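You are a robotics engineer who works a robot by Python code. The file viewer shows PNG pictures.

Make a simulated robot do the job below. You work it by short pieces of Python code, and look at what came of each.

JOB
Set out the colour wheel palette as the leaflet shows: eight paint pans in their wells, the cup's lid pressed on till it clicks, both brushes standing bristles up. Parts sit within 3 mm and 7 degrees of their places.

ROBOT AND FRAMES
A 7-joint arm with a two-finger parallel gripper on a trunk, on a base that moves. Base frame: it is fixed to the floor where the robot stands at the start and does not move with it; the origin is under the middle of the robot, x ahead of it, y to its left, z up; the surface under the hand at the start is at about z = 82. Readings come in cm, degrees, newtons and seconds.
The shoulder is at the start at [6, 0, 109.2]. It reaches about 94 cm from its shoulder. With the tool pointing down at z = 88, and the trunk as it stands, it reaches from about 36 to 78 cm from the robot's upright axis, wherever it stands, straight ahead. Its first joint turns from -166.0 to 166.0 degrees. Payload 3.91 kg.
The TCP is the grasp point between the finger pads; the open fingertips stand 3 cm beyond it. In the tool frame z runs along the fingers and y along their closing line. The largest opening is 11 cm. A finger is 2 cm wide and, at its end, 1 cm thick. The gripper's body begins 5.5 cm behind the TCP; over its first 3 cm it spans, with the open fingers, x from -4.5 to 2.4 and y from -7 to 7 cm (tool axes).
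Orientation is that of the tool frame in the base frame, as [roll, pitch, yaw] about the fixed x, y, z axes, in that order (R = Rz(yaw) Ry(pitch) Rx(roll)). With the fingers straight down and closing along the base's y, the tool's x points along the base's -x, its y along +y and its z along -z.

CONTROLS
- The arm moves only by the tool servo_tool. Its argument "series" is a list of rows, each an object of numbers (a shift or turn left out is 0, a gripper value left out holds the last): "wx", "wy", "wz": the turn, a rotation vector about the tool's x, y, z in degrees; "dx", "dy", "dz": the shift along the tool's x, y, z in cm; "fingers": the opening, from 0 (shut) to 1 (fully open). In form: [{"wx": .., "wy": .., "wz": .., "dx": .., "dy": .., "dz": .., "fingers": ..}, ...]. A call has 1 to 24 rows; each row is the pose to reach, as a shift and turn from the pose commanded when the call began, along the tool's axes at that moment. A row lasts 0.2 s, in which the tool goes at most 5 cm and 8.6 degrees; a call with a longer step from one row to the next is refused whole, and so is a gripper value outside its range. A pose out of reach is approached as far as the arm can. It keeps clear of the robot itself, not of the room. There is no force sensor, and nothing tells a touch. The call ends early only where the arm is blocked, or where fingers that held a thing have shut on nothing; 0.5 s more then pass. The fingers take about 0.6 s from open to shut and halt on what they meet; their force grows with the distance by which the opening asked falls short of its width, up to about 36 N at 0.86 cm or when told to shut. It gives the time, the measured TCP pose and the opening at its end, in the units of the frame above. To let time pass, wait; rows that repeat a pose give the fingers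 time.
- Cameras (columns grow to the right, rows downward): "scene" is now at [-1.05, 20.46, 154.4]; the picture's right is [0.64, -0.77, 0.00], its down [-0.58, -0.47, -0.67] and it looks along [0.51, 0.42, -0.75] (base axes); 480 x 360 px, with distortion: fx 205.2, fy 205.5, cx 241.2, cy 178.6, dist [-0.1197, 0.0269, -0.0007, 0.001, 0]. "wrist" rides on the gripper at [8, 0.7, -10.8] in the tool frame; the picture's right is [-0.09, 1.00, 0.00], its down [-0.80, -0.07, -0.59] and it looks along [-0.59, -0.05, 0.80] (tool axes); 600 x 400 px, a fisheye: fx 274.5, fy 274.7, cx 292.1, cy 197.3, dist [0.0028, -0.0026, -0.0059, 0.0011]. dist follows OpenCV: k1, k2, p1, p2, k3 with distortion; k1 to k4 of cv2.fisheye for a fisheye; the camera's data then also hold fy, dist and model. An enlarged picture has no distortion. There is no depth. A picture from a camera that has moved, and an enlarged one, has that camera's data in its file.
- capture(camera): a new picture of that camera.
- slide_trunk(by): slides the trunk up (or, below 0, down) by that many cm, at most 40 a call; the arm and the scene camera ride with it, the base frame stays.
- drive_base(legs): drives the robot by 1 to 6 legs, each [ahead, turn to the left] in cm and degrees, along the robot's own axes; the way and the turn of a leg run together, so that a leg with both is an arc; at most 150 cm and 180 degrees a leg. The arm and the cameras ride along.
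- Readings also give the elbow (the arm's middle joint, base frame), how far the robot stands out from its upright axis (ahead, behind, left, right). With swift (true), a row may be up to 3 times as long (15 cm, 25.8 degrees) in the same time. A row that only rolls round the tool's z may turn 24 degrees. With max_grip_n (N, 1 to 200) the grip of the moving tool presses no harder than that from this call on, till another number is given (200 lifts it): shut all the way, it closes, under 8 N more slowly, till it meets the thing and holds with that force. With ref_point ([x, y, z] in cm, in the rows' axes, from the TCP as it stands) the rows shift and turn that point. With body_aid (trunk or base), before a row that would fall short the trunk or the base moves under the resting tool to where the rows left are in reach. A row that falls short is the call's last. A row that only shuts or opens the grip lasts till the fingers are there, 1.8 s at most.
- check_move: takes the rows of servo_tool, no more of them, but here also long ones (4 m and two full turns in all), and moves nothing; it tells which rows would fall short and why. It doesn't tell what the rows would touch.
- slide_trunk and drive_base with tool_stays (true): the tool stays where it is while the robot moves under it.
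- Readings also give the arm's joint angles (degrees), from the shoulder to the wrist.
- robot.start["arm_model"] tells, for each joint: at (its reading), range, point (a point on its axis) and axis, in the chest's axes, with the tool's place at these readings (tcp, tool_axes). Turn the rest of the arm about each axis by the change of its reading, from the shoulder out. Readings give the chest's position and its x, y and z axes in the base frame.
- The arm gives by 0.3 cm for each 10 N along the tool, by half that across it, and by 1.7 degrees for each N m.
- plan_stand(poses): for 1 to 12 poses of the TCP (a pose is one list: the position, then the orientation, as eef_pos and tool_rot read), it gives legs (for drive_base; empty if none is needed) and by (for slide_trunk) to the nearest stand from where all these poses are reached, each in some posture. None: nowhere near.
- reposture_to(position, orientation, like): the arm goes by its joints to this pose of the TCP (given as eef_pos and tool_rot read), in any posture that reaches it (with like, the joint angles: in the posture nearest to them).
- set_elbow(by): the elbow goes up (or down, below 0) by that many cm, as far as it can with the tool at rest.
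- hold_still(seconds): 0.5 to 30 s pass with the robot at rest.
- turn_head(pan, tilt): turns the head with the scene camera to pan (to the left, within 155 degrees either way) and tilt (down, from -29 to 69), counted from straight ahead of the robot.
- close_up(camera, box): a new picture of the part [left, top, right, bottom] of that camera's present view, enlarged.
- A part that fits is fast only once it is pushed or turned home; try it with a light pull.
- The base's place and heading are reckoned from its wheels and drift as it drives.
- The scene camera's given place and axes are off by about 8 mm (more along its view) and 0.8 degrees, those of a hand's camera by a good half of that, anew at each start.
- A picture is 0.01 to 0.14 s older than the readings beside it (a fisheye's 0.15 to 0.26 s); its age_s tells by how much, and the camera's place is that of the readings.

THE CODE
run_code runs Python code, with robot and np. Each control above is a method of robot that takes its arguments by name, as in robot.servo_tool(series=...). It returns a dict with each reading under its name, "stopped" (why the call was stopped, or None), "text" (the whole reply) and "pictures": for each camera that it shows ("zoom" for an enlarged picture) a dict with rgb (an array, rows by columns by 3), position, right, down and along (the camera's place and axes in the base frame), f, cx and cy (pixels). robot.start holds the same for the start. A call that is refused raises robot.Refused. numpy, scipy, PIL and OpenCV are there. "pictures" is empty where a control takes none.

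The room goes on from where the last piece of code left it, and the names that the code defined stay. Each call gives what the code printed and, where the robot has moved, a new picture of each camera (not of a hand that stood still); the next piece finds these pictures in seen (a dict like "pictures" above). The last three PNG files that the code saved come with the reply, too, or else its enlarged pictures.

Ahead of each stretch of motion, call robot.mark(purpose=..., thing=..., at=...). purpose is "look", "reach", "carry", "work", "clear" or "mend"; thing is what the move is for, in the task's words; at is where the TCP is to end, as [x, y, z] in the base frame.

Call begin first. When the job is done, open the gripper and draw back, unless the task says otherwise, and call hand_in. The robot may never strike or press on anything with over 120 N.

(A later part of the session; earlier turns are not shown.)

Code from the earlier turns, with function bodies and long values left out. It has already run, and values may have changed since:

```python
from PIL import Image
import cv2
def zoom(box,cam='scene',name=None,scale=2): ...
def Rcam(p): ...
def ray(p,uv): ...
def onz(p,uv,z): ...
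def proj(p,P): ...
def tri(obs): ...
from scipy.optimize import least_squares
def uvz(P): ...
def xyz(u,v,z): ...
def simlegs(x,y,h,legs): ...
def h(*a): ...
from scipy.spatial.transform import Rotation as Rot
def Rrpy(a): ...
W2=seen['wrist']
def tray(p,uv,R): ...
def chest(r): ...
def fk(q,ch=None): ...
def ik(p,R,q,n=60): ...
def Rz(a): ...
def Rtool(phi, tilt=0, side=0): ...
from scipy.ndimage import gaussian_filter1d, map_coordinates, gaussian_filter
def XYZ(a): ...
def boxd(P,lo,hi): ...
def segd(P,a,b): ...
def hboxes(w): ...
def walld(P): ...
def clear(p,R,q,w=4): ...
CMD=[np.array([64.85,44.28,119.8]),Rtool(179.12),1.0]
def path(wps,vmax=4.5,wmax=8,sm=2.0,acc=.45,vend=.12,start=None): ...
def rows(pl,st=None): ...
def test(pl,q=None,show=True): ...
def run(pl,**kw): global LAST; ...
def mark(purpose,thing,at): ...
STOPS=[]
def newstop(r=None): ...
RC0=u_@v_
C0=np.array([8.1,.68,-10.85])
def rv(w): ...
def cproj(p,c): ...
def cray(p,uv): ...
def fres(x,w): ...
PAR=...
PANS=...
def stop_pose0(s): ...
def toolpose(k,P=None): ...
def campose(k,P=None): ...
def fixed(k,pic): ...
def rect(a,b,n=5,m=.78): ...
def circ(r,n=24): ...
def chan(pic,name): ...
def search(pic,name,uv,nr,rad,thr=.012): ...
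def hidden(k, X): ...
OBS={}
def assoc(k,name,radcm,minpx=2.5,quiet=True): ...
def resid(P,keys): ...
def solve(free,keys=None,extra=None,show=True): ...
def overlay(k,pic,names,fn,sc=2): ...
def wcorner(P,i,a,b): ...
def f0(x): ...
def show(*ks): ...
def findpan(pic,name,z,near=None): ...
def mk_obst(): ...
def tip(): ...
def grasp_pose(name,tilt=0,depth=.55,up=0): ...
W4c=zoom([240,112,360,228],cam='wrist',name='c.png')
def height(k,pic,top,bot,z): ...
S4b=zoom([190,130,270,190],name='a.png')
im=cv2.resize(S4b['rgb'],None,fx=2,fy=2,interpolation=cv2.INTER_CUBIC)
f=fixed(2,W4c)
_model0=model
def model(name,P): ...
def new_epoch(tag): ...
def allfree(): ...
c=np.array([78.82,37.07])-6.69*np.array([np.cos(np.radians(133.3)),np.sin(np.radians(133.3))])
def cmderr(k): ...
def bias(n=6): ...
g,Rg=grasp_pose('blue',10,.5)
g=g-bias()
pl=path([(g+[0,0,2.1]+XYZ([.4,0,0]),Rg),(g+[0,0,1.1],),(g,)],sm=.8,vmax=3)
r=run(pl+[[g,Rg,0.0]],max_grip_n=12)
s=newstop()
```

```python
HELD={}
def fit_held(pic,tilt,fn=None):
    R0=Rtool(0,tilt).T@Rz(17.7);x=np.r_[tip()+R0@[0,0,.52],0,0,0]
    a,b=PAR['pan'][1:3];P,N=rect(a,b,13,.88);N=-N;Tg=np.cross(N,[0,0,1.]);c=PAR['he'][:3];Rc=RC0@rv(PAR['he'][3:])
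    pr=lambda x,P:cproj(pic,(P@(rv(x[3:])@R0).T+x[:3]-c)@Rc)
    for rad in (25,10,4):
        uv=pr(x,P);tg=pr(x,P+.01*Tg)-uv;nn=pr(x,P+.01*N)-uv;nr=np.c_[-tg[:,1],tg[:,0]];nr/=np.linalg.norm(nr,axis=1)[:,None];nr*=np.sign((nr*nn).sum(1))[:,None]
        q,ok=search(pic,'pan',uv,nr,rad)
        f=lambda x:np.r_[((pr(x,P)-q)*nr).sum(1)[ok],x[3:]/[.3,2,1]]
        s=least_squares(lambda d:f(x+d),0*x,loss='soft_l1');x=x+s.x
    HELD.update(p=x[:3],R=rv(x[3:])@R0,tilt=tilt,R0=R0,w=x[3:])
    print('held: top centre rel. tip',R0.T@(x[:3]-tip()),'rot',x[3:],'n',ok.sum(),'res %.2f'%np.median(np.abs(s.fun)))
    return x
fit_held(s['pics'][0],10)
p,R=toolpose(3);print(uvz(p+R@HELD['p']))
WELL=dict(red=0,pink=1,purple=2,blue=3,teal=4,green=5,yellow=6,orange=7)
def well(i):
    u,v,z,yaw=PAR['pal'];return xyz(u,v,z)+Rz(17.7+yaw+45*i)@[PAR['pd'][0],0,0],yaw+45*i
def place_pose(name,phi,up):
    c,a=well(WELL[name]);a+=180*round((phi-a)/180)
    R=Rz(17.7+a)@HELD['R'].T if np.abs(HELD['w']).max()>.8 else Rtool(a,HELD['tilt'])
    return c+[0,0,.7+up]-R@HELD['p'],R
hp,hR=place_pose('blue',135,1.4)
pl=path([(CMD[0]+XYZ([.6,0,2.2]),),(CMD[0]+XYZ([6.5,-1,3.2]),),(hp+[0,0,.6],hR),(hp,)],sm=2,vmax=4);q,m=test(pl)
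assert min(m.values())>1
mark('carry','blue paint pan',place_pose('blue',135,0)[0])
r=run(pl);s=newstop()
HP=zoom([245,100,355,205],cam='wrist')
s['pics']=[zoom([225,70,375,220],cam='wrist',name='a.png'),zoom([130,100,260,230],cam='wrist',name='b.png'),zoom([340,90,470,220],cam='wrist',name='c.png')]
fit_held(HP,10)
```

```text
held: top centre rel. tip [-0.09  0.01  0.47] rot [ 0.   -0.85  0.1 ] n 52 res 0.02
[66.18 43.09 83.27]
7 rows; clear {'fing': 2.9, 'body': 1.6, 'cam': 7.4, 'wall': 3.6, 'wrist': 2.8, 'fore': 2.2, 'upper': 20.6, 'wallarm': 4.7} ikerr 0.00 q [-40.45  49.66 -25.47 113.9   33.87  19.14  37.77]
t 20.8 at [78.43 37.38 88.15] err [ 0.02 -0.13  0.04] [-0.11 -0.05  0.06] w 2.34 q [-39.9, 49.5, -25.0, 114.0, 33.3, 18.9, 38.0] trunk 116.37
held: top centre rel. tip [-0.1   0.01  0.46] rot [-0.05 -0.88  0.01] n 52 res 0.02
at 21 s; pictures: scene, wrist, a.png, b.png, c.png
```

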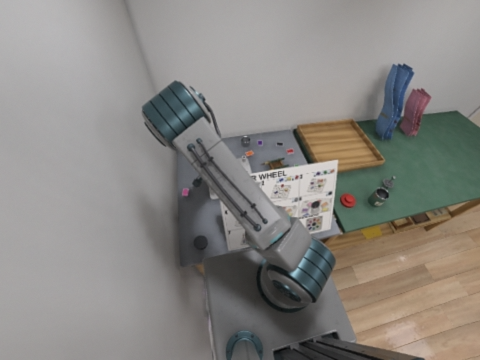

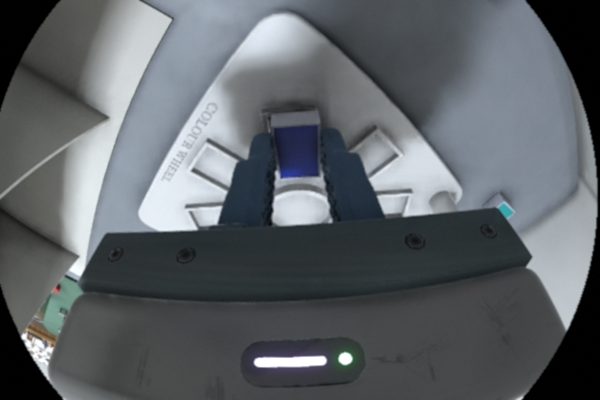

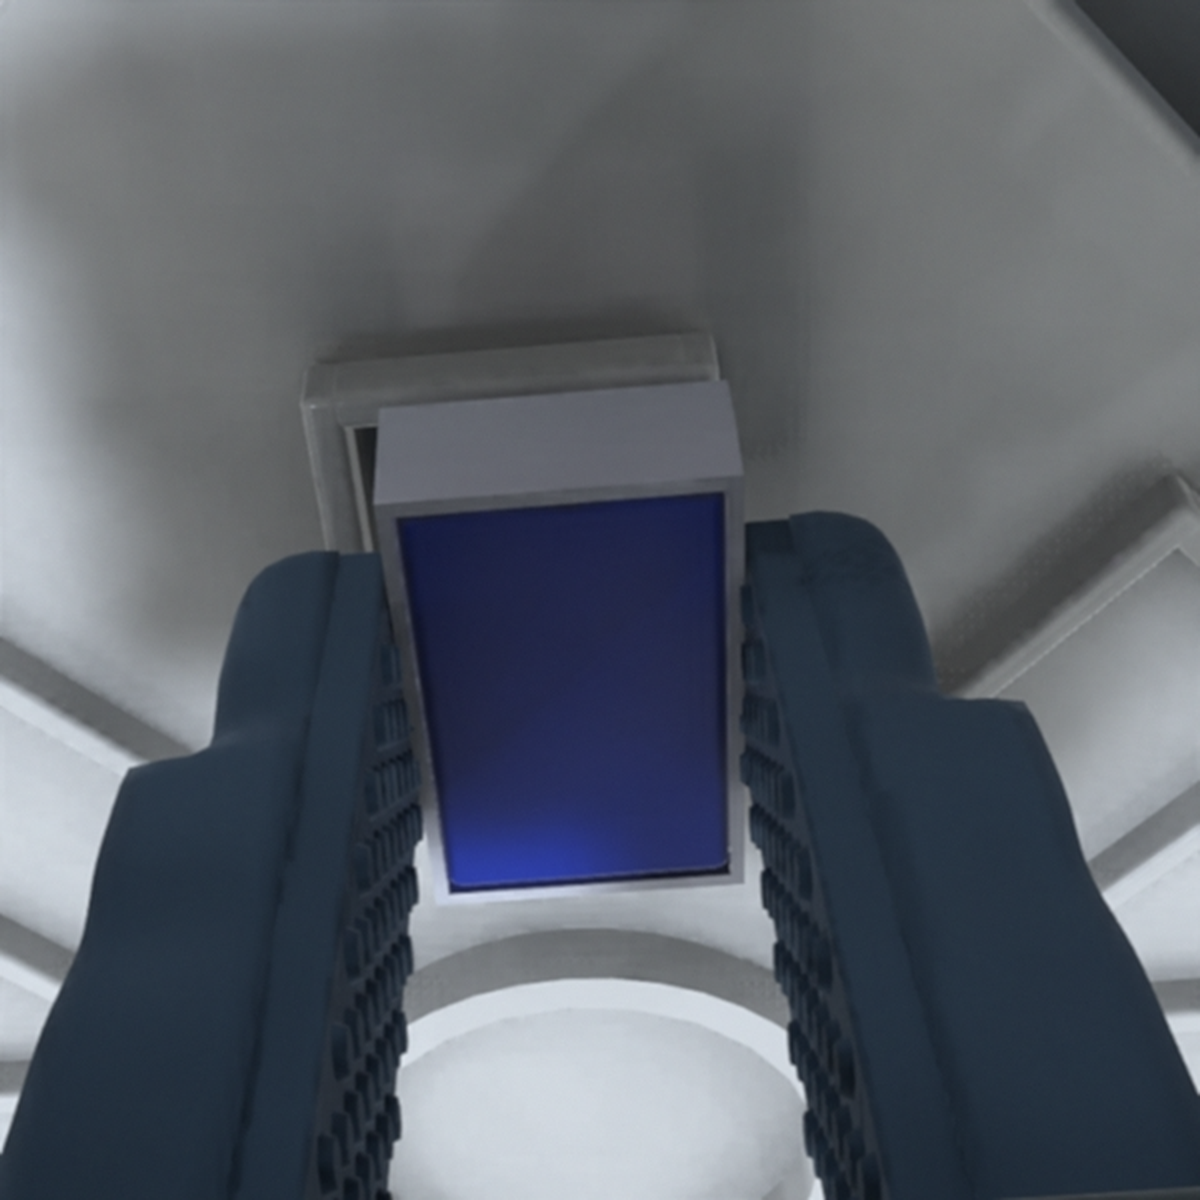

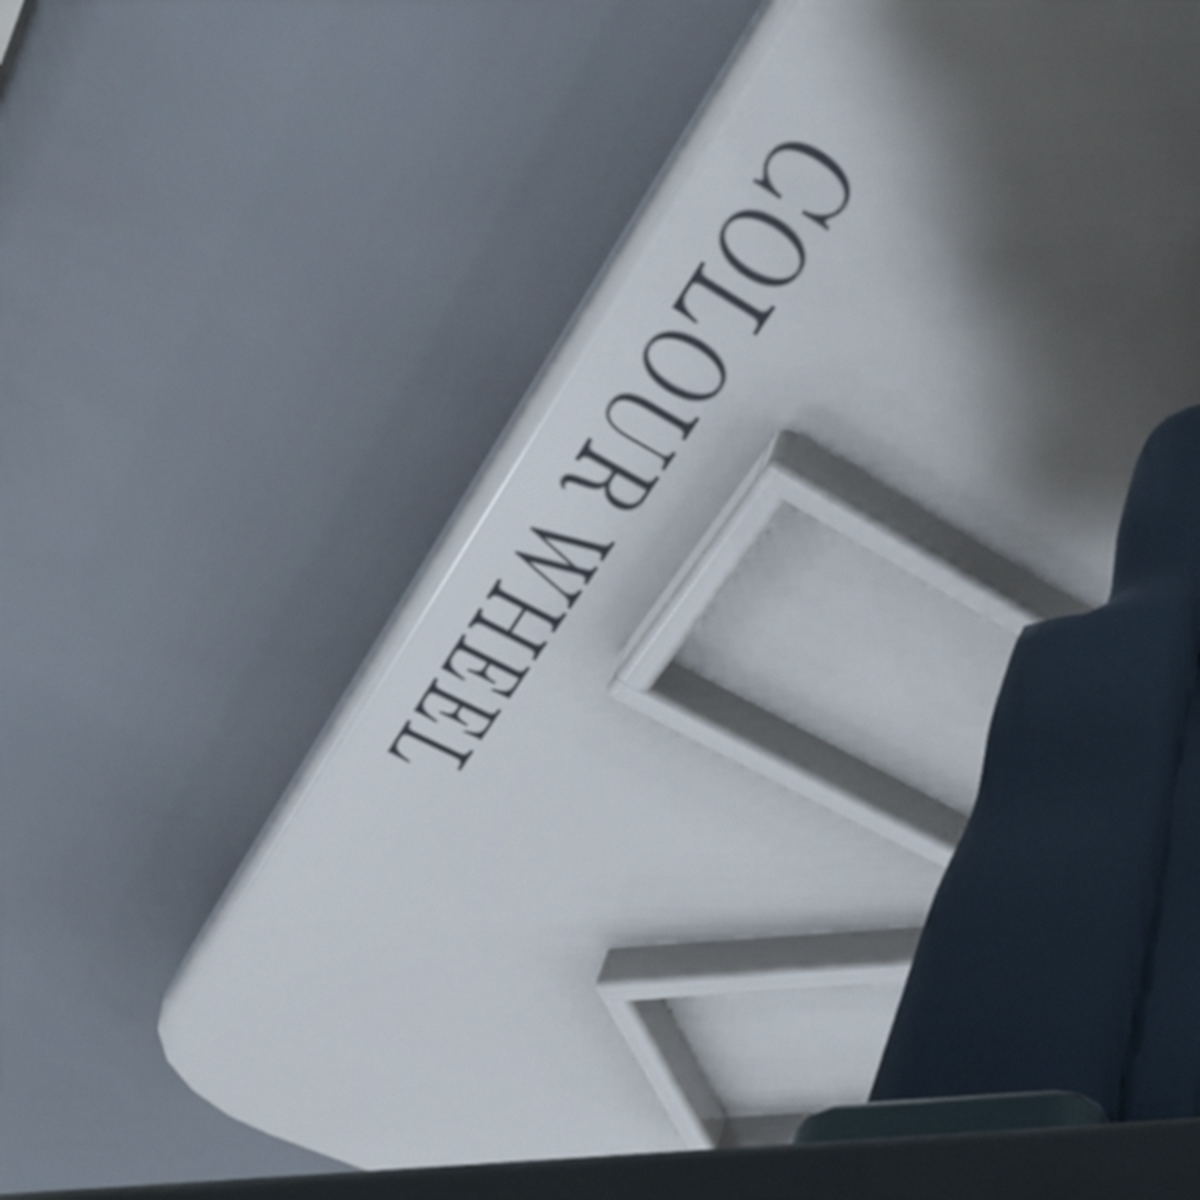

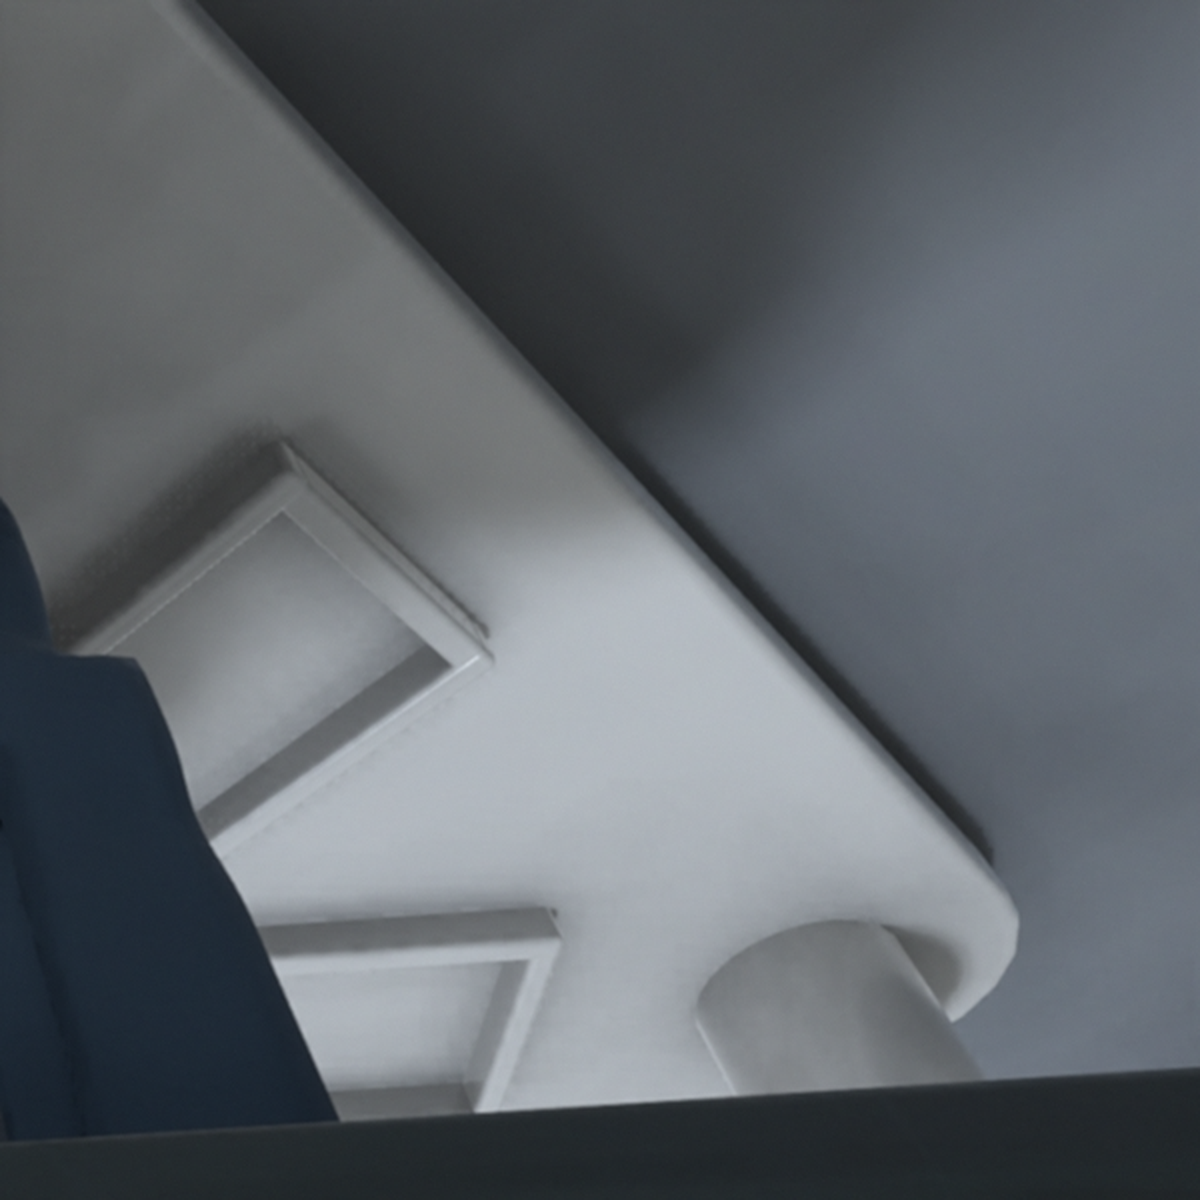

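```python
d=RC0@rv(PAR['he'][3:])@cray(W4c,h(600,1138));print(PAR['he'][:3]+d*(-5.5-PAR['he'][2])/d[2])
XB=(PAR['he'][:3]+d*(-5.5-PAR['he'][2])/d[2])[0]+.08
def hidden(k,X):
    p,R=toolpose(k);c=PAR['he'][:3];L=(X-p)@R;w=STOPS[k]['w'];d=L-c;out=np.zeros(len(X),bool)
    bx=[([-1.1,w/2-.08,-6],[1.15,w/2+1.25,3.1]),([-1.1,-w/2-1.25,-6],[1.15,-w/2+.08,3.1]),([-1.1,w/2,-6],[1.15,w/2+1.55,1.2]),([-1.1,-w/2-1.55,-6],[1.15,-w/2,1.2]),([-5,-7,-12],[XB,7,-5.5])]+STOPS[k].get('occ',[])
    for lo,hi in bx:
        t1=(np.array(lo)-c)/d;t2=(np.array(hi)-c)/d;a=np.minimum(t1,t2).max(1);b=np.maximum(t1,t2).min(1);out|=(a<b)&(a<.995)&(b>0)
    cw=p+R@c
    for cen,Rw,lo,hi in STOPS[k].get('wocc',[]):
        c2=(cw-cen)@Rw;d2=(X-cw)@Rw;t1=(np.array(lo)-c2)/d2;t2=(np.array(hi)-c2)/d2;a=np.minimum(t1,t2).max(1);b=np.maximum(t1,t2).min(1);out|=(a<b)&(a<.999)&(b>0)&(X[:,2]<cen[2]+hi[2]-.3)
    return out
def coarse(k,name,span=.6,step=.06,yaws=(0,),iy=3):
    c,Rc=campose(k);X,N=model(name,PAR);vis=~hidden(k,X);g=np.arange(-span,span+1e-6,step);best=[]
    D=XYZ(np.array([[a,b,0] for a in g for b in g]))
    for dy in yaws:
        P=dict(PAR);P[name]=PAR[name].copy();P[name][-1]+=dy;X,N=model(name,P);X=X[vis];N=N[vis];sc=np.zeros(len(D))
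        for pic in STOPS[k]['pics']:
            G=chan(pic,name);Y=X[None]+D[:,None]-c;a=cproj(pic,(Y-.06*N)@Rc);b=cproj(pic,(Y+.06*N)@Rc)
            ins=(a>2).all(-1)&(a<597).all(-1)&((Y@Rc)[...,2]>1)
            e=map_coordinates(G,[a[...,1],a[...,0]],order=1,mode='nearest')-map_coordinates(G,[b[...,1],b[...,0]],order=1,mode='nearest')
            sc+=(np.clip(e,-.12,.12)*ins).sum(1)
        best.append((sc.max(),uvz(D[sc.argmax()])[:2],dy))
    return max(best,key=lambda t:t[0])
FULL=[]
def locate(k,held=True,fn=None):
    s=STOPS[k];PAR.setdefault('s%d'%k,np.zeros(6))
    if held: s['occ']=[([-2.2,-1.3,2.2],[2.05,1.3,4.05 if HELD['tilt'] else 3.8])]
    s['wocc']=[(well(i)[0],Rz(17.7+well(i)[1]),[-1.98,-1.38,-.5],[1.98,1.38,.78]) for i in FULL]
    old=PAR['pal'].copy();b=coarse(k,'pal',yaws=(-2,-1,0,1,2));PAR['pal']=old+[*b[1],0,b[2]]
    for rad in (.12,.08,.06):
        assoc(k,'pal',rad);solve(['pal'],keys=[(k,'pal')],show=rad<.07)
    print('palette seen',PAR['pal'],'change',PAR['pal']-old,'score %.1f'%b[0])
    if fn:
        ims=[]
        for pic in s['pics'][:3]: overlay(k,pic,['pal'],'/tmp/o.jpg',1);ims.append(np.array(Image.open('/tmp/o.jpg')))
        Image.fromarray(np.hstack([ims[i] for i in ((1,0,2) if len(ims)==3 else range(len(ims)))])).save(fn)
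    return old
new_epoch('palB');k=len(STOPS)-1
locate(k,fn='a.png')
solve(allfree(),show=False);show(*allfree())
fit_held(HP,10)
p,R=toolpose(k);tp,tR=place_pose('blue',135,0);print('to go',uvz(tp-p),np.degrees(Rot.from_matrix(R.T@tR).as_rotvec()))
```

```text
[ 2.24  0.02 -5.5 ]
res {(4, 'pal'): (41, 0.66)}
palette seen [83.65 32.41 83.67 -2.03] change [ 0.26  0.22  0.15 -0.09] score 2.9
pal [83.659, 32.425, 83.602, -2.069]
pd [6.69, 1.863, 1.265, 0.26, 2.431, 2.878]
he [6.589, 0.123, -10.22, -0.482, 0.66, -0.072]
fing [0.962, 0.079]
fo [0.011, -0.008, -0.005]
pan [83.363, 1.688, 1.089, 1.809, 1.208]
blue [66.045, 43.15, 124.991]
green [81.272, -1.624, 180.951]
orange [95.534, 18.819, 101.68]
palA [82.598, 36.748, -2.108]
palB [83.353, 32.219, -1.989]
pink [79.694, 52.623, 169.421]
purple [101.696, 11.338, 165.873]
yellow [98.377, 31.841, 91.076]
s0 [-0.071, -0.006, -0.022, -0.182, 0.048, 0.045]
s1 [0.068, 0.039, 0.054, 0.128, -0.112, -0.143]
s2 [0.003, -0.033, 0.034, -0.025, 0.023, 0.134]
s4 [0.0, 0.0, -0.065, 0.051, -0.041, -0.0]
held: top centre rel. tip [-0.09  0.01  0.47] rot [-0.07 -0.89  0.01] n 52 res 0.04
to go [ 0.24  0.39 -1.31] [0.23 0.08 0.15]
at 21 s; pictures: a.png
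```

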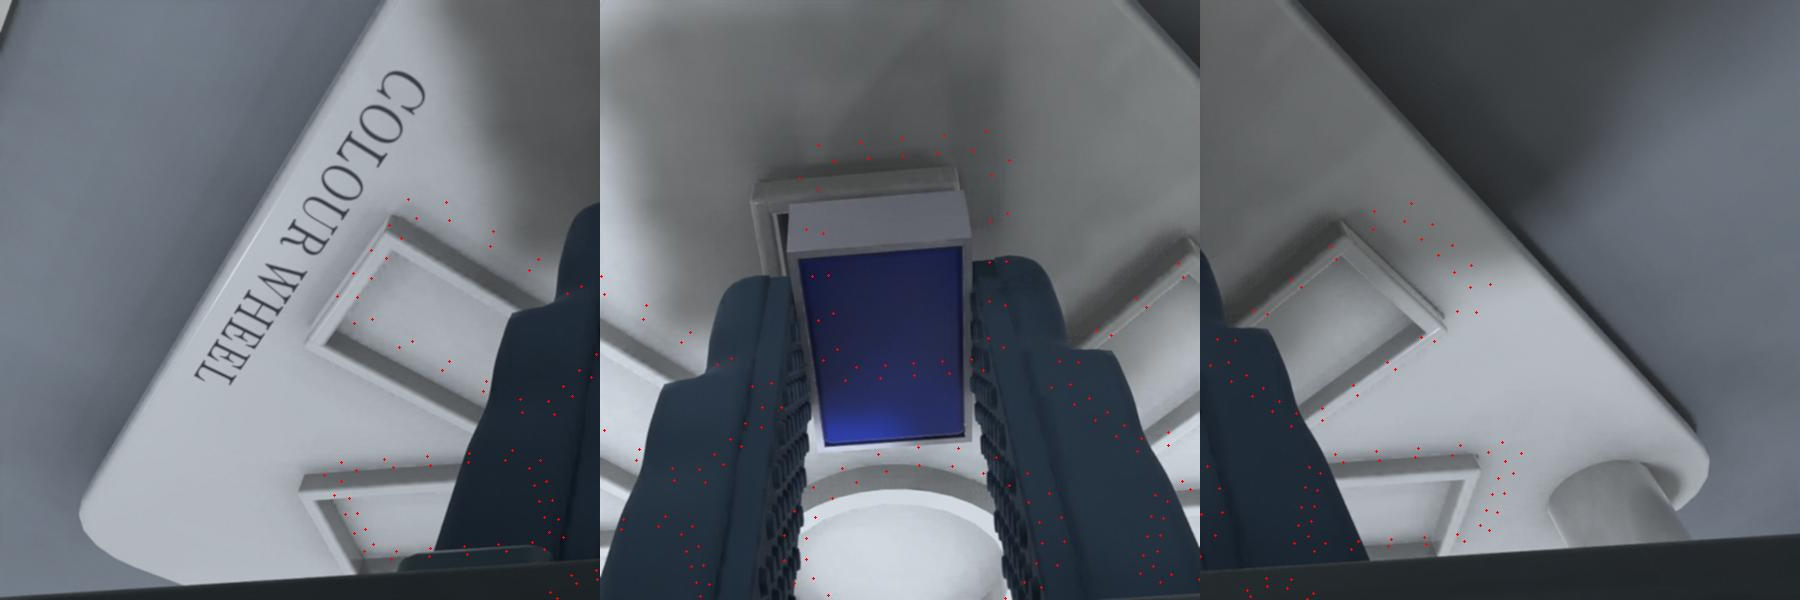

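```python
f=fixed(k,s['pics'][0])
print(uvz(onz(f,h(302,407),83.55)),uvz(onz(f,h(718,376),83.55)))
OBS.pop((k,'pal'));PAR['s4']=np.zeros(6);PAR['pal']=np.array([83.45,31.6,83.55,-2.])
locate(k,fn='a.png')
solve(allfree(),show=False);show(*allfree())
fit_held(HP,10)
p,R=toolpose(k);tp,tR=place_pose('blue',135,0);print('to go',uvz(tp-p),np.degrees(Rot.from_matrix(R.T@tR).as_rotvec()))
S5b=zoom([190,130,270,190],name='b.png')
```

```text
[76.53 36.7  83.55] [78.81 38.79 83.55]
res {(4, 'pal'): (82, 0.31)}
palette seen [83.63 31.4  83.68 -1.9 ] change [ 0.18 -0.2   0.13  0.1 ] score 6.8
pal [83.622, 31.393, 83.609, -1.849]
pd [6.687, 1.861, 1.264, 0.262, 2.43, 2.877]
he [6.579, 0.145, -10.219, -0.467, 0.588, -0.097]
fing [0.962, 0.078]
fo [0.014, -0.009, -0.006]
pan [83.366, 1.688, 1.088, 1.808, 1.208]
blue [66.049, 43.146, 124.955]
green [81.261, -1.639, 180.935]
orange [95.524, 18.807, 101.667]
palA [82.595, 36.737, -2.127]
palB [83.343, 32.216, -2.007]
pink [79.698, 52.607, 169.383]
purple [101.686, 11.323, 165.856]
yellow [98.367, 31.826, 91.064]
s0 [-0.074, 0.004, -0.015, -0.144, 0.055, 0.046]
s1 [0.07, 0.035, 0.053, 0.17, -0.127, -0.136]
s2 [0.004, -0.039, 0.035, -0.001, -0.002, 0.126]
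s4 [-0.0, -0.0, -0.074, -0.051, 0.04, 0.0]
held: top centre rel. tip [-0.08  0.01  0.48] rot [-0.04 -0.86  0.02] n 52 res 0.02
to go [ 0.18 -0.66 -1.3 ] [ 0.04  0.03 -0.06]
at 21 s; pictures: a.png, b.png
```

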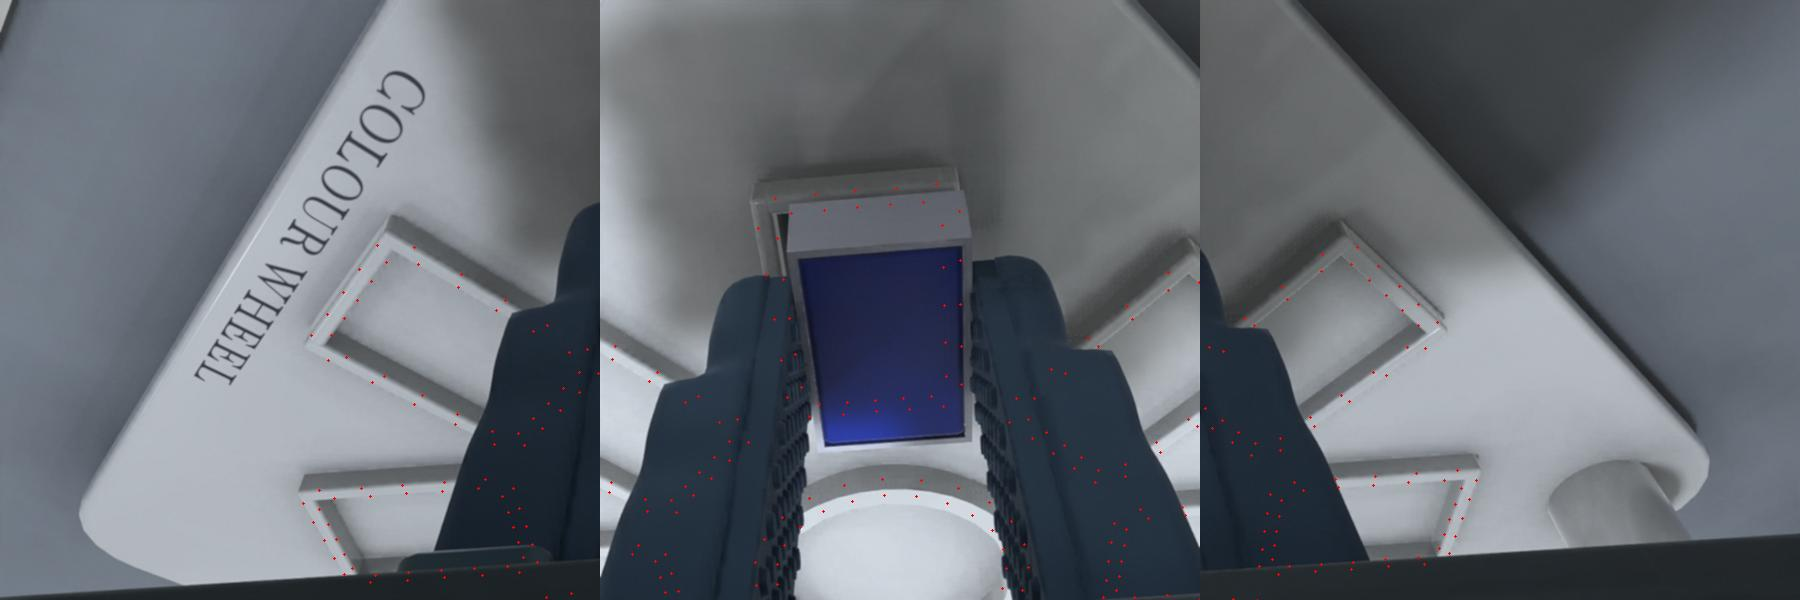

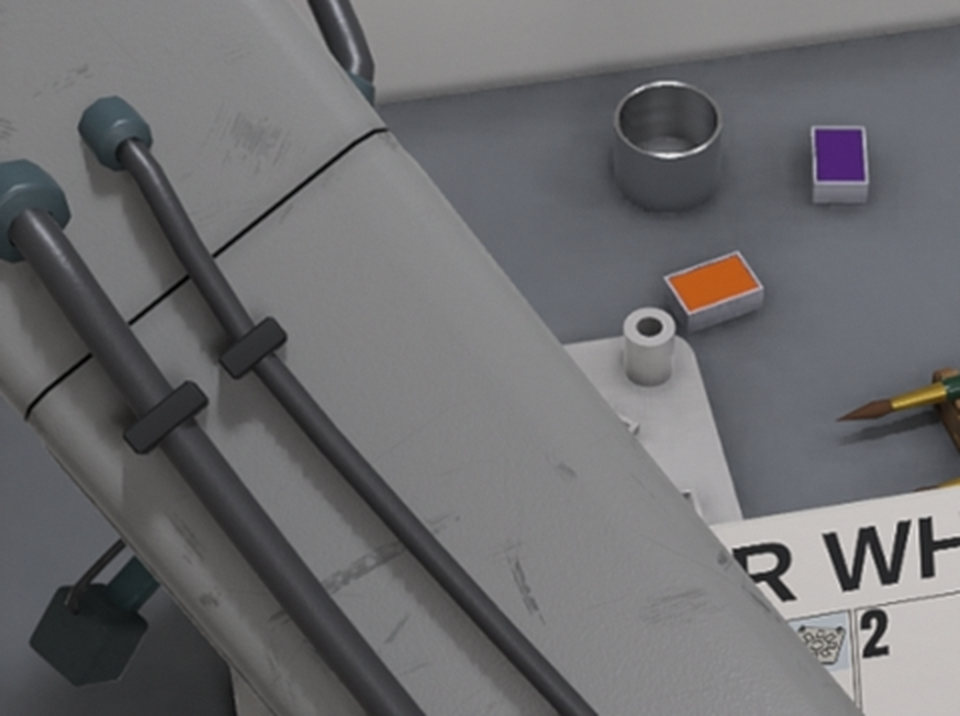

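```python
def rel(k,tp,tR):
    p,R=toolpose(k);c=STOPS[k]['cmd'];return c[0]+(tp-p),tR@R.T@c[1]
def hoverpics():
    s=newstop();s['hp']=zoom([245,100,355,205],cam='wrist')
    s['pics']=[zoom([225,70,375,220],cam='wrist'),zoom([130,100,260,230],cam='wrist'),zoom([340,90,470,220],cam='wrist')];return s,len(STOPS)-1
cp,cR=rel(k,*place_pose('blue',135,.72))
r=run(path([(cp,cR)],vmax=1.5));s,k=hoverpics();fit_held(s['hp'],10)
keep=PAR['pal'].copy();locate(k,fn='a.png')
p,R=toolpose(k);tp,tR=place_pose('blue',135,0);print('to go (free palette)',uvz(tp-p),np.degrees(Rot.from_matrix(R.T@tR).as_rotvec()))
solve(allfree(),show=False);show('pal','s4','s5')
p,R=toolpose(k);tp,tR=place_pose('blue',135,0);print('to go',uvz(tp-p),np.degrees(Rot.from_matrix(R.T@tR).as_rotvec()))
zoom([260,90,335,150],cam='wrist',name='b.png');
```

```text
t 21.6 at [78.59 36.87 87.43] err [-0.    0.02 -0.1 ] [-0.14 -0.18  0.12] w 2.34 q [-38.6, 50.1, -24.3, 113.8, 33.4, 18.1, 37.2] trunk 116.37
held: top centre rel. tip [-0.08  0.01  0.48] rot [-0.04 -0.85  0.03] n 52 res 0.03
res {(5, 'pal'): (78, 0.28)}
palette seen [83.53 31.22 83.55 -1.88] change [-0.1  -0.18 -0.06 -0.03] score 8.2
to go (free palette) [-0.05 -0.29 -0.82] [ 0.1   0.09 -0.02]
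pal [83.576, 31.298, 83.582, -1.857]
s4 [-0.018, -0.097, -0.093, -0.05, 0.049, -0.015]
s5 [0.018, 0.097, 0.037, -0.032, -0.008, 0.013]
to go [-0.05 -0.3  -0.83] [ 0.08  0.11 -0.02]
at 22 s; pictures: scene, wrist, a.png, b.png
```

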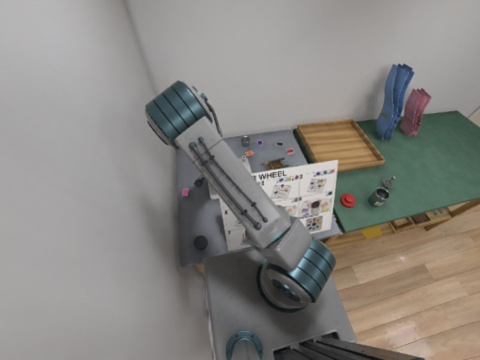

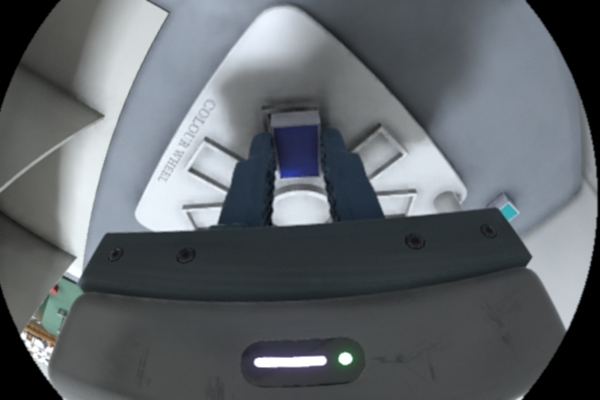

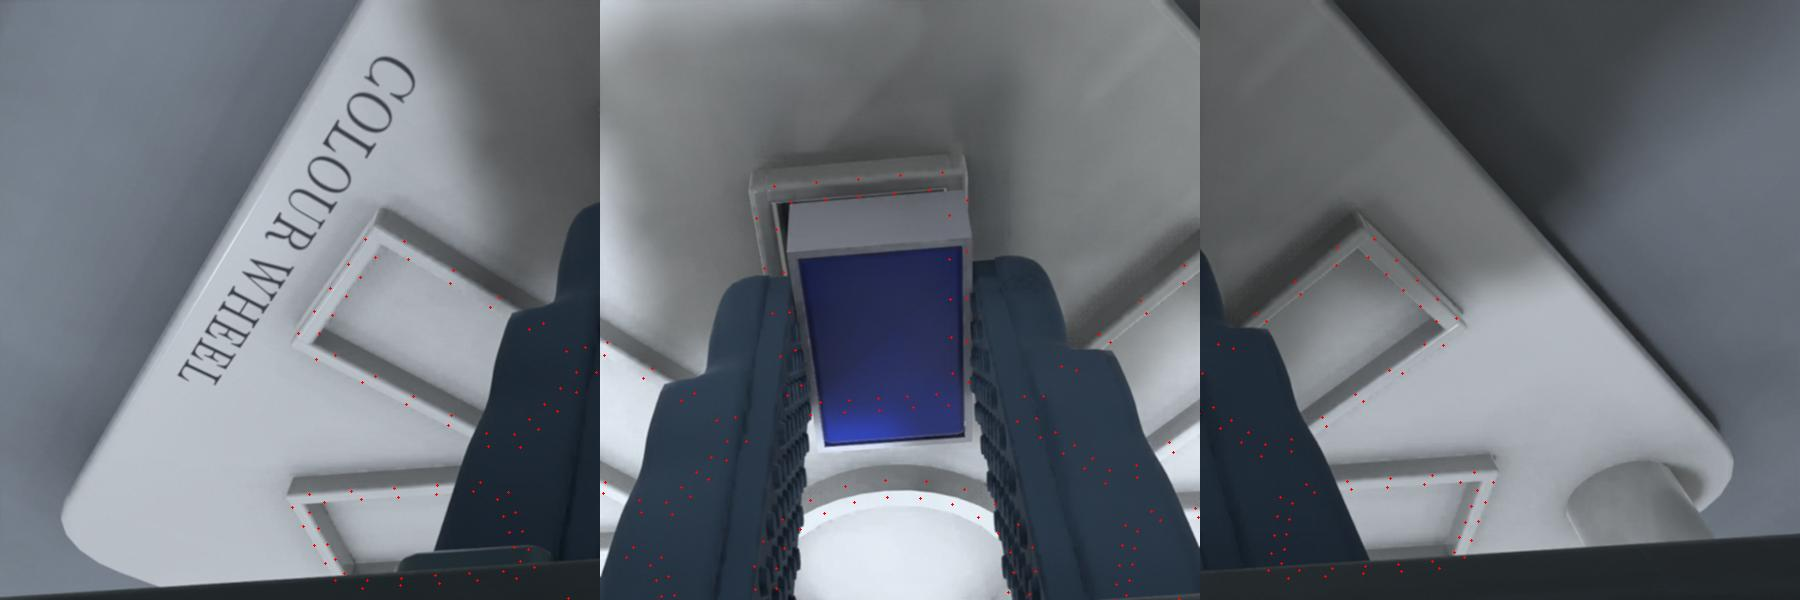

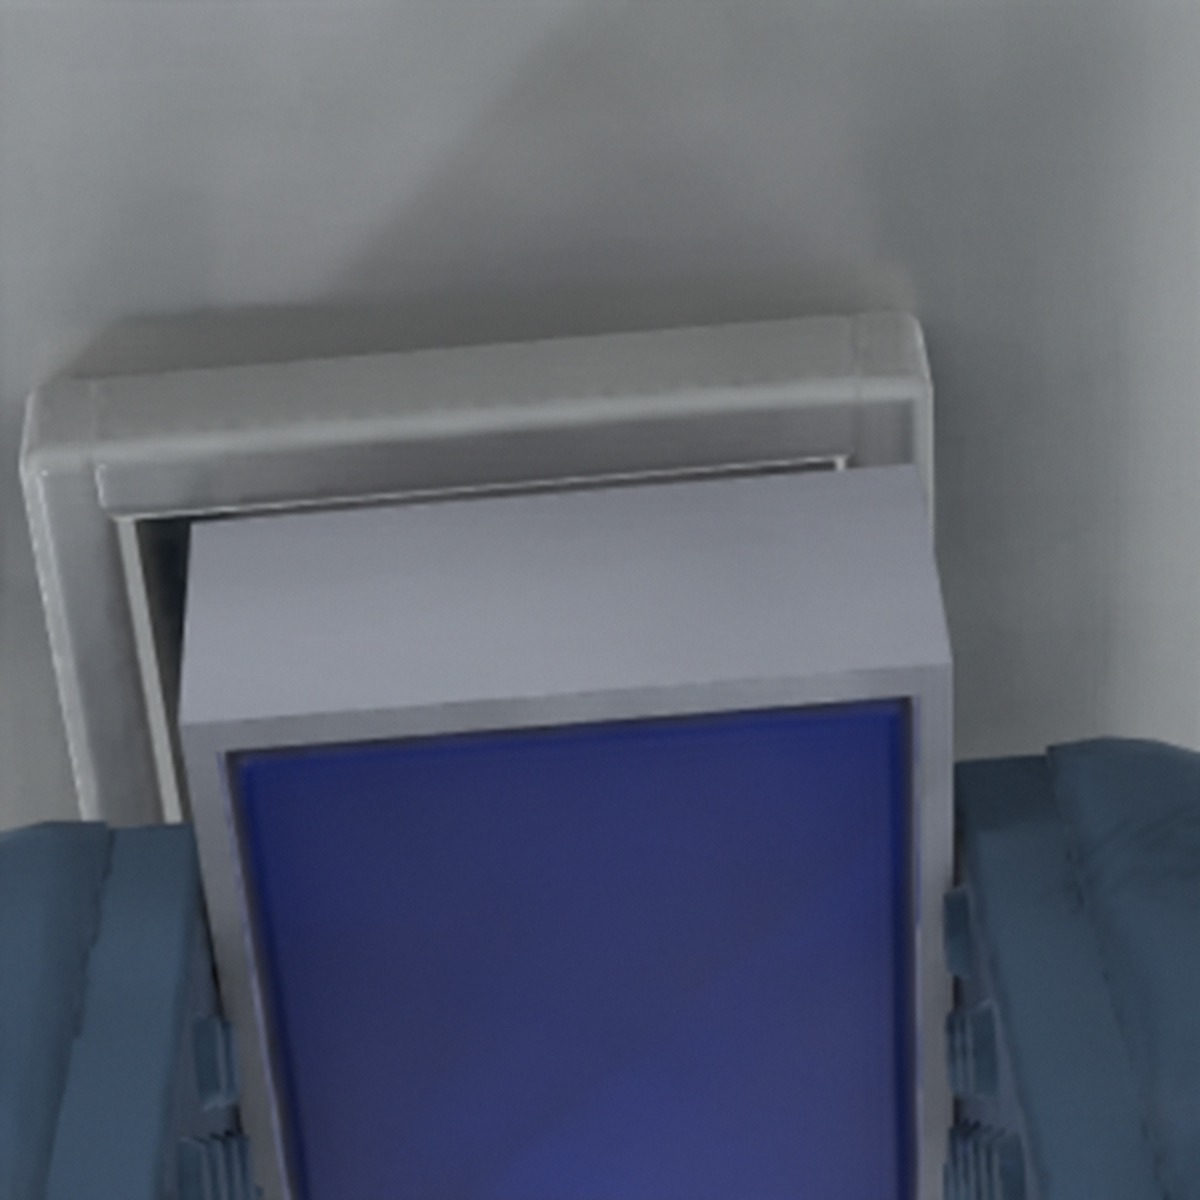

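```python
def togo(k,name,phi):
    p,R=toolpose(k);tp,tR=place_pose(name,phi,0);d=tp-p;print('to go',uvz(d),'along/across',(Rz(17.7+well(WELL[name])[1]).T@d)[:2],'rot',np.degrees(Rot.from_matrix(R.T@tR).as_rotvec()));return d
def settle(k):
    # keep the palette where it is known, put the difference on this stop
    solve(['pal']+['s%d'%j for j,n in OBS if n=='pal'],keys=[q for q in OBS if q[1]=='pal'],show=False)
cp,cR=rel(k,*place_pose('blue',135,.65));print('cmd step',uvz(cp-CMD[0]))
r=run(path([(cp,CMD[1])],vmax=1.5));s,k=hoverpics()
locate(k);settle(k);togo(k,'blue',135)
for j in (4,5,6):
    S=STOPS[j];print(j,'true-cmd',uvz(cmderr(j)[0]),'read-cmd',uvz(S['p']-S['cmd'][0]),'cam-cmd',uvz(S['pics'][0]['position']-S['R0']@C0-S['cmd'][0]),'fk-cmd',uvz(fk(S['r']['joint angles'])[0]-S['cmd'][0]),S['r']['chest position'],S['r']['chest axes'][0],S['r']['robot x, y, heading'])
zoom([260,90,335,150],cam='wrist',name='b.png',scale=1);
```

```text
cmd step [-0.05 -0.3  -0.18]
t 22.3 at [78.59 36.55 87.35] err [ 0.04 -0.01 -0.  ] [-0.14 -0.18  0.12] w 2.34 q [-38.0, 50.1, -23.9, 114.1, 33.5, 17.6, 36.8] trunk 116.37
res {(6, 'pal'): (88, 0.33)}
palette seen [83.55 31.31 83.56 -1.84] change [-0.03  0.02 -0.02  0.02] score 8.3
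to go [-0.01  0.08 -0.63] along/across [ 0.06 -0.05] rot [ 0.1   0.1  -0.07]
4 true-cmd [-0.   -0.24 -0.02] read-cmd [ 0.02 -0.13  0.04] cam-cmd [ 0.09 -0.18  0.08] fk-cmd [-0.   -0.13 -0.01] [18.18, 32.29, 116.37] [0.9571, 0.2897, 0.0] [17.94, 32.21, 16.6]
5 true-cmd [0.05 0.05 0.08] read-cmd [-0.    0.02 -0.1 ] cam-cmd [ 0.02 -0.09  0.15] fk-cmd [ 0.04 -0.07  0.04] [18.19, 32.27, 116.37] [0.9571, 0.2898, -0.0001] [17.95, 32.21, 16.6]
6 true-cmd [ 0.05 -0.03  0.05] read-cmd [ 0.04 -0.01 -0.  ] cam-cmd [ 0.02 -0.02  0.05] fk-cmd [-0.01 -0.06  0.06] [18.18, 32.28, 116.37] [0.9571, 0.2898, -0.0001] [17.95, 32.21, 16.6]
at 22 s; pictures: scene, wrist, b.png
```

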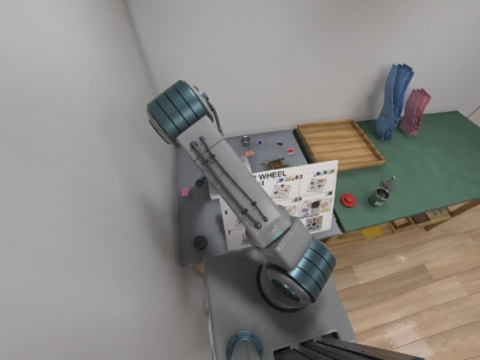

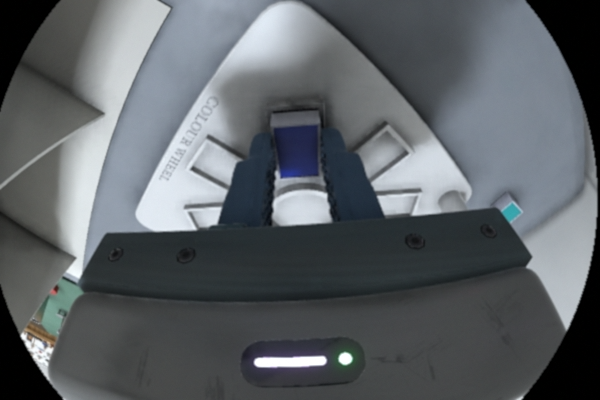

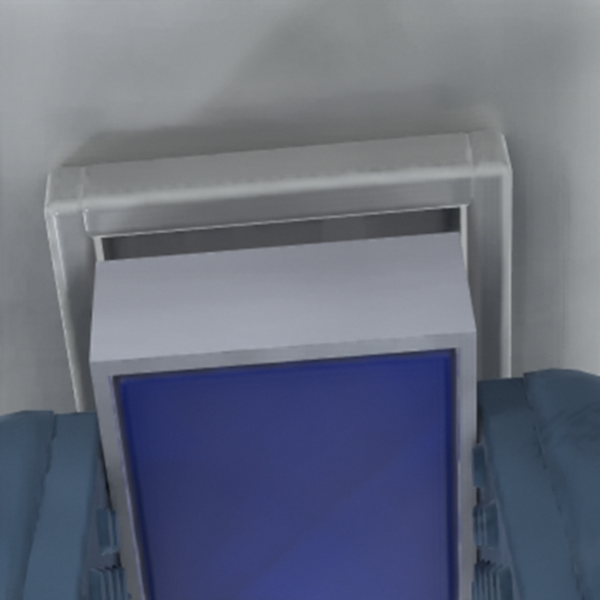

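```python
cp,cR=rel(k,*place_pose('blue',135,.03))
def lower(cp,cR,zs): return [[cp+[0,0,z],cR,CMD[2]] for z in zs]
r=run(lower(cp,CMD[1],(.56,.42,.2,.05,0)));s,k=hoverpics();fit_held(s['hp'],10)
locate(k);settle(k);togo(k,'blue',135);print(uvz(cmderr(k)[0]))
zoom([260,90,335,150],cam='wrist',name='b.png',scale=1);
```

```text
t 23.4 at [78.47 36.54 86.97] err [-0.06 -0.09  0.21] [-0.24 -0.18  0.12] w 2.34 q [-37.8, 50.6, -23.5, 114.1, 33.7, 16.9, 36.8] trunk 116.37
held: top centre rel. tip [-0.09  0.    0.47] rot [-0.03 -0.86  0.04] n 52 res 0.01
res {(7, 'pal'): (78, 0.41)}
palette seen [83.44 31.32 83.61 -1.86] change [-0.13  0.02  0.01 -0.01] score 6.5
to go [ 0.03  0.07 -0.15] along/across [ 0.03 -0.07] rot [ 0.18  0.21 -0.03]
[-0.01 -0.1   0.18]
at 23 s; pictures: scene, wrist, b.png
```

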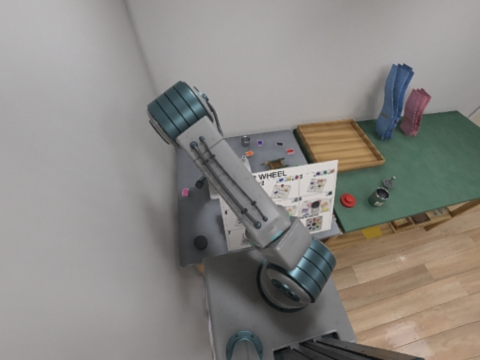

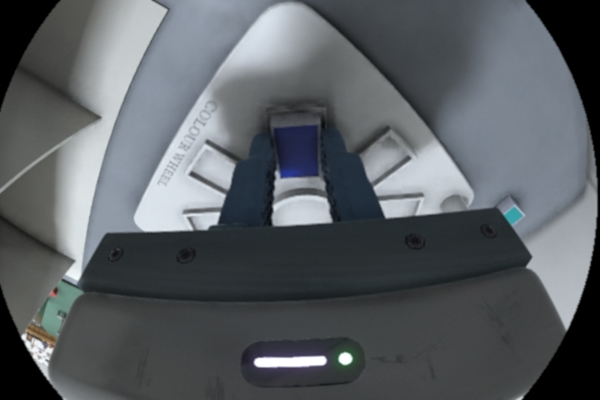

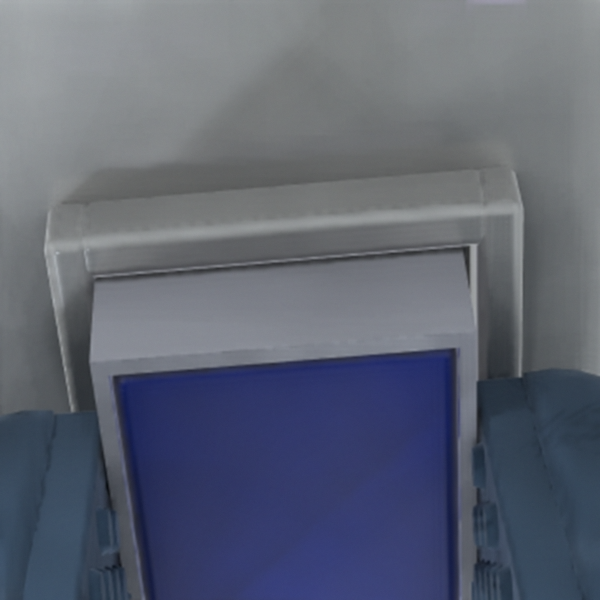

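```python
def path2(wps,**kw):
    pl=path(wps,**kw)
    if len(pl)>1:
        a,b=pl[-2],pl[-1];pl.insert(-1,[a[0]*.2+b[0]*.8,Rot.from_matrix(np.array([a[1],b[1]])).mean(weights=[.2,.8]).as_matrix(),b[2]])
    return pl
def release(name,w=3.4):
    mark('clear',name,CMD[0]+[0,0,3]);run([[CMD[0],CMD[1],w/11]])
def seated(name):
    s,k=hoverpics();fit_held(s['hp'],HELD['tilt']);locate(k);settle(k);togo(k,name,np.degrees(np.arctan2(*uvz(CMD[1][:,0])[[1,0]])));Image.fromarray(s['pics'][0]['rgb']).save('c.png')
def box_at(k,X,half=45,pic=None):
    q=proj(fixed(k,W2),X);x=int(np.clip(q[0],half,600-half));y=int(np.clip(q[1],half,400-half));return [x-half,y-half,x+half,y+half]
def see_pan(name,fn='a.png'):
    s=newstop();k=len(STOPS)-1;s['pics']=[zoom([235,75,360,200],cam='wrist',name=fn,scale=1)];PAR['s%d'%k]=np.zeros(6)
    e,x,dims=findpan(fixed(k,s['pics'][0]),name,PAR['pan'][0]);old=PAR[name].copy();x[2]+=180*round((old[2]-x[2])/180)
    if e<.7: PAR[name]=x
    for rad in (.25,.1,.05): assoc(k,name,rad);solve([name],keys=[(k,name)],show=rad<.06)
    print(name,PAR[name],'change',PAR[name]-old,dims)
    solve([name,'s%d'%k],keys=[(k,name)],show=False);print('dz of stop',PAR['s%d'%k][2],'true-cmd',uvz(cmderr(k)[0]))
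    return k
release('blue paint pan');seated('blue');FULL.append(3)
g,Rg=grasp_pose('yellow',0,.52)
pl=path2([(CMD[0]+[0,0,3.2],),(g+XYZ([-3,0,4.5]),Rg),(g+[0,0,2.2],)],sm=2.5);q,m=test(pl)
assert min(m.values())>2
mark('reach','yellow paint pan',g)
r=run(pl);k=see_pan('yellow')
```

```text
t 24.0 at [78.43 36.48 86.87] err [-0.1  -0.15  0.11] [0.14 0.02 0.02] w 3.44 q [-37.8, 50.8, -23.4, 113.9, 33.6, 17.4, 36.8] trunk 116.36
held: top centre rel. tip [-0.14 -0.04  0.62] rot [-0.04 -1.55  0.09] n 52 res 0.19
res {(8, 'pal'): (62, 0.33)}
palette seen [83.52 31.31 83.64 -1.83] change [-0.01  0.    0.04  0.01] score 5.1
to go [ 0.05  0.01 -0.19] along/across [-0.02 -0.05] rot [-0.16  0.63 -0.02]
11 rows; clear {'fing': 7.1, 'body': 8.3, 'cam': 8.4, 'wall': 4.7, 'wrist': 6.1, 'fore': 4.4, 'upper': 9.2, 'wallarm': 5.6} ikerr 0.01 q [-23.97  71.58 -35.51  63.6   41.34  56.53  73.47]
t 26.6 at [98.35 31.84 88.2 ] err [-0.03  0.01  0.18] [ 0.4  -0.   -0.04] w 3.44 q [-24.0, 71.6, -35.5, 63.5, 41.3, 56.8, 73.7] trunk 116.42
res {(9, 'yellow'): (56, 0.17)}
yellow [98.39 31.77 91.26] change [ 0.01 -0.05  0.2 ] (3.34, 2.13)
dz of stop 0.018292494599152456 true-cmd [-0.1   0.02  0.16]
at 27 s; pictures: scene, wrist, c.png, a.png
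```

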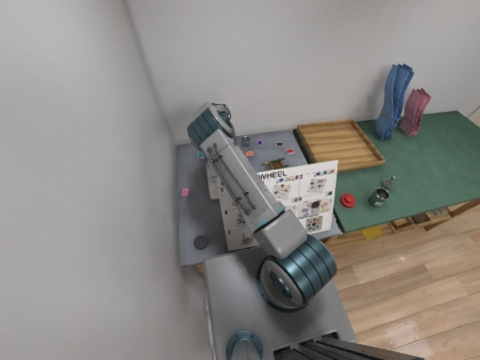

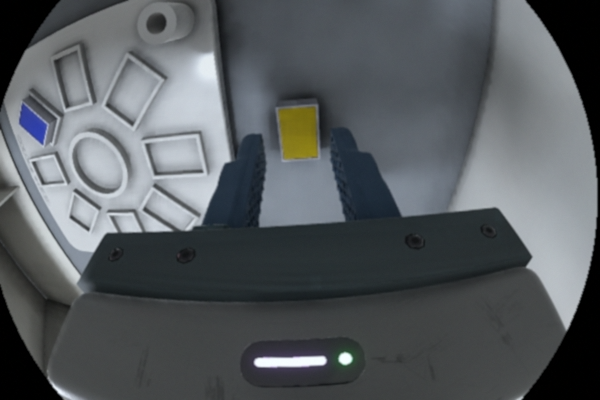

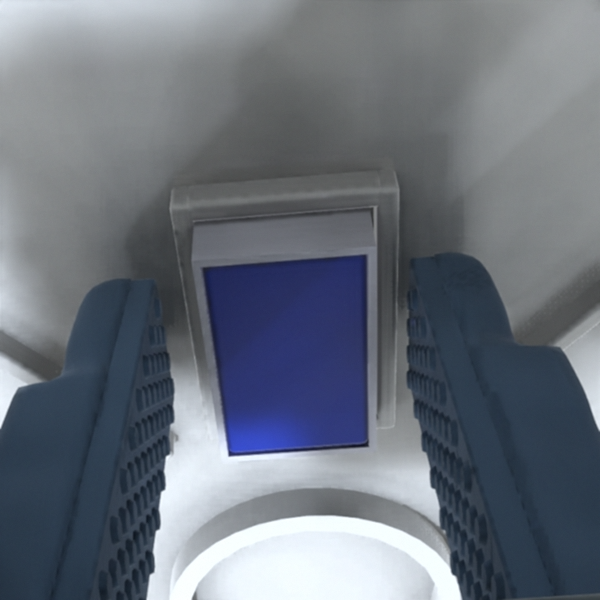

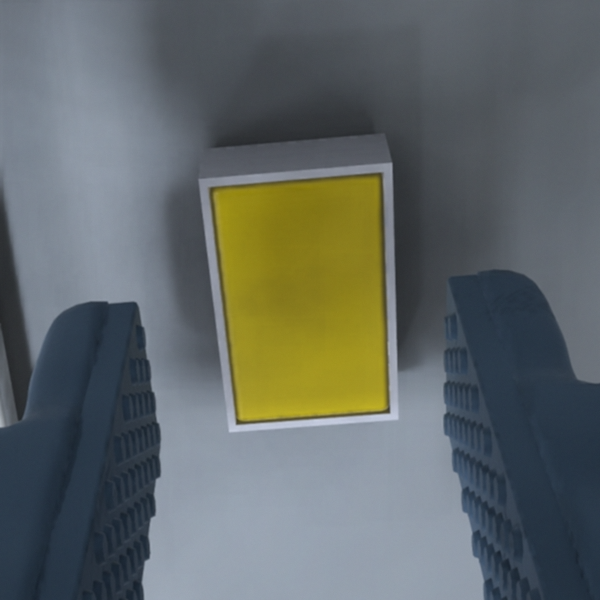

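```python
s=STOPS[k];s['pics']+=[zoom([95,45,215,200],cam='wrist'),zoom([25,40,135,210],cam='wrist')]
Pb=zoom([12,82,76,150],cam='wrist',name='a.png');Ps=zoom([128,0,204,56],cam='wrist',name='b.png',scale=1);Ks=k
print([p['f'] for p in s['pics']],Pb['f'])
s['pics']=[p for p in s['pics'] if p['f']>200]
locate(k,held=False,fn='c.png')
solve(allfree(),show=False);show(*allfree())
```

```text
[1205.2, 752.8, 270.9] 696.8
res {(9, 'pal'): (364, 0.25)}
palette seen [83.53 31.21 83.64 -1.66] change [ 0.   -0.1   0.03  0.19] score 38.7
pal [83.529, 31.292, 83.592, -1.845]
pd [6.69, 1.861, 1.263, 0.264, 2.435, 2.877]
he [6.592, 0.147, -10.205, -0.51, 0.561, -0.087]
fing [0.962, 0.077]
fo [0.009, -0.004, -0.011]
pan [83.33, 1.689, 1.088, 1.808, 1.208]
blue [66.045, 43.156, 124.932]
green [81.261, -1.671, 180.917]
orange [95.54, 18.789, 101.671]
palA [82.595, 36.735, -2.134]
palB [83.338, 32.229, -2.006]
pink [79.703, 52.617, 169.374]
purple [101.707, 11.3, 165.856]
yellow [98.386, 31.82, 91.098]
s0 [-0.087, 0.011, -0.004, -0.151, 0.081, 0.056]
s1 [0.07, 0.036, 0.052, 0.194, -0.096, -0.118]
s2 [0.0, -0.026, 0.018, 0.012, -0.002, 0.133]
s4 [-0.055, -0.114, -0.078, -0.056, 0.062, 0.004]
s5 [-0.018, 0.08, 0.052, -0.037, 0.005, 0.029]
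s6 [-0.006, -0.023, 0.032, -0.012, -0.002, 0.003]
s7 [0.096, 0.007, -0.013, -0.035, -0.014, 0.014]
s8 [0.014, -0.012, -0.046, 0.007, -0.016, 0.016]
s9 [-0.014, 0.042, -0.014, -0.013, -0.034, -0.135]
at 27 s; pictures: a.png, b.png, c.png
```

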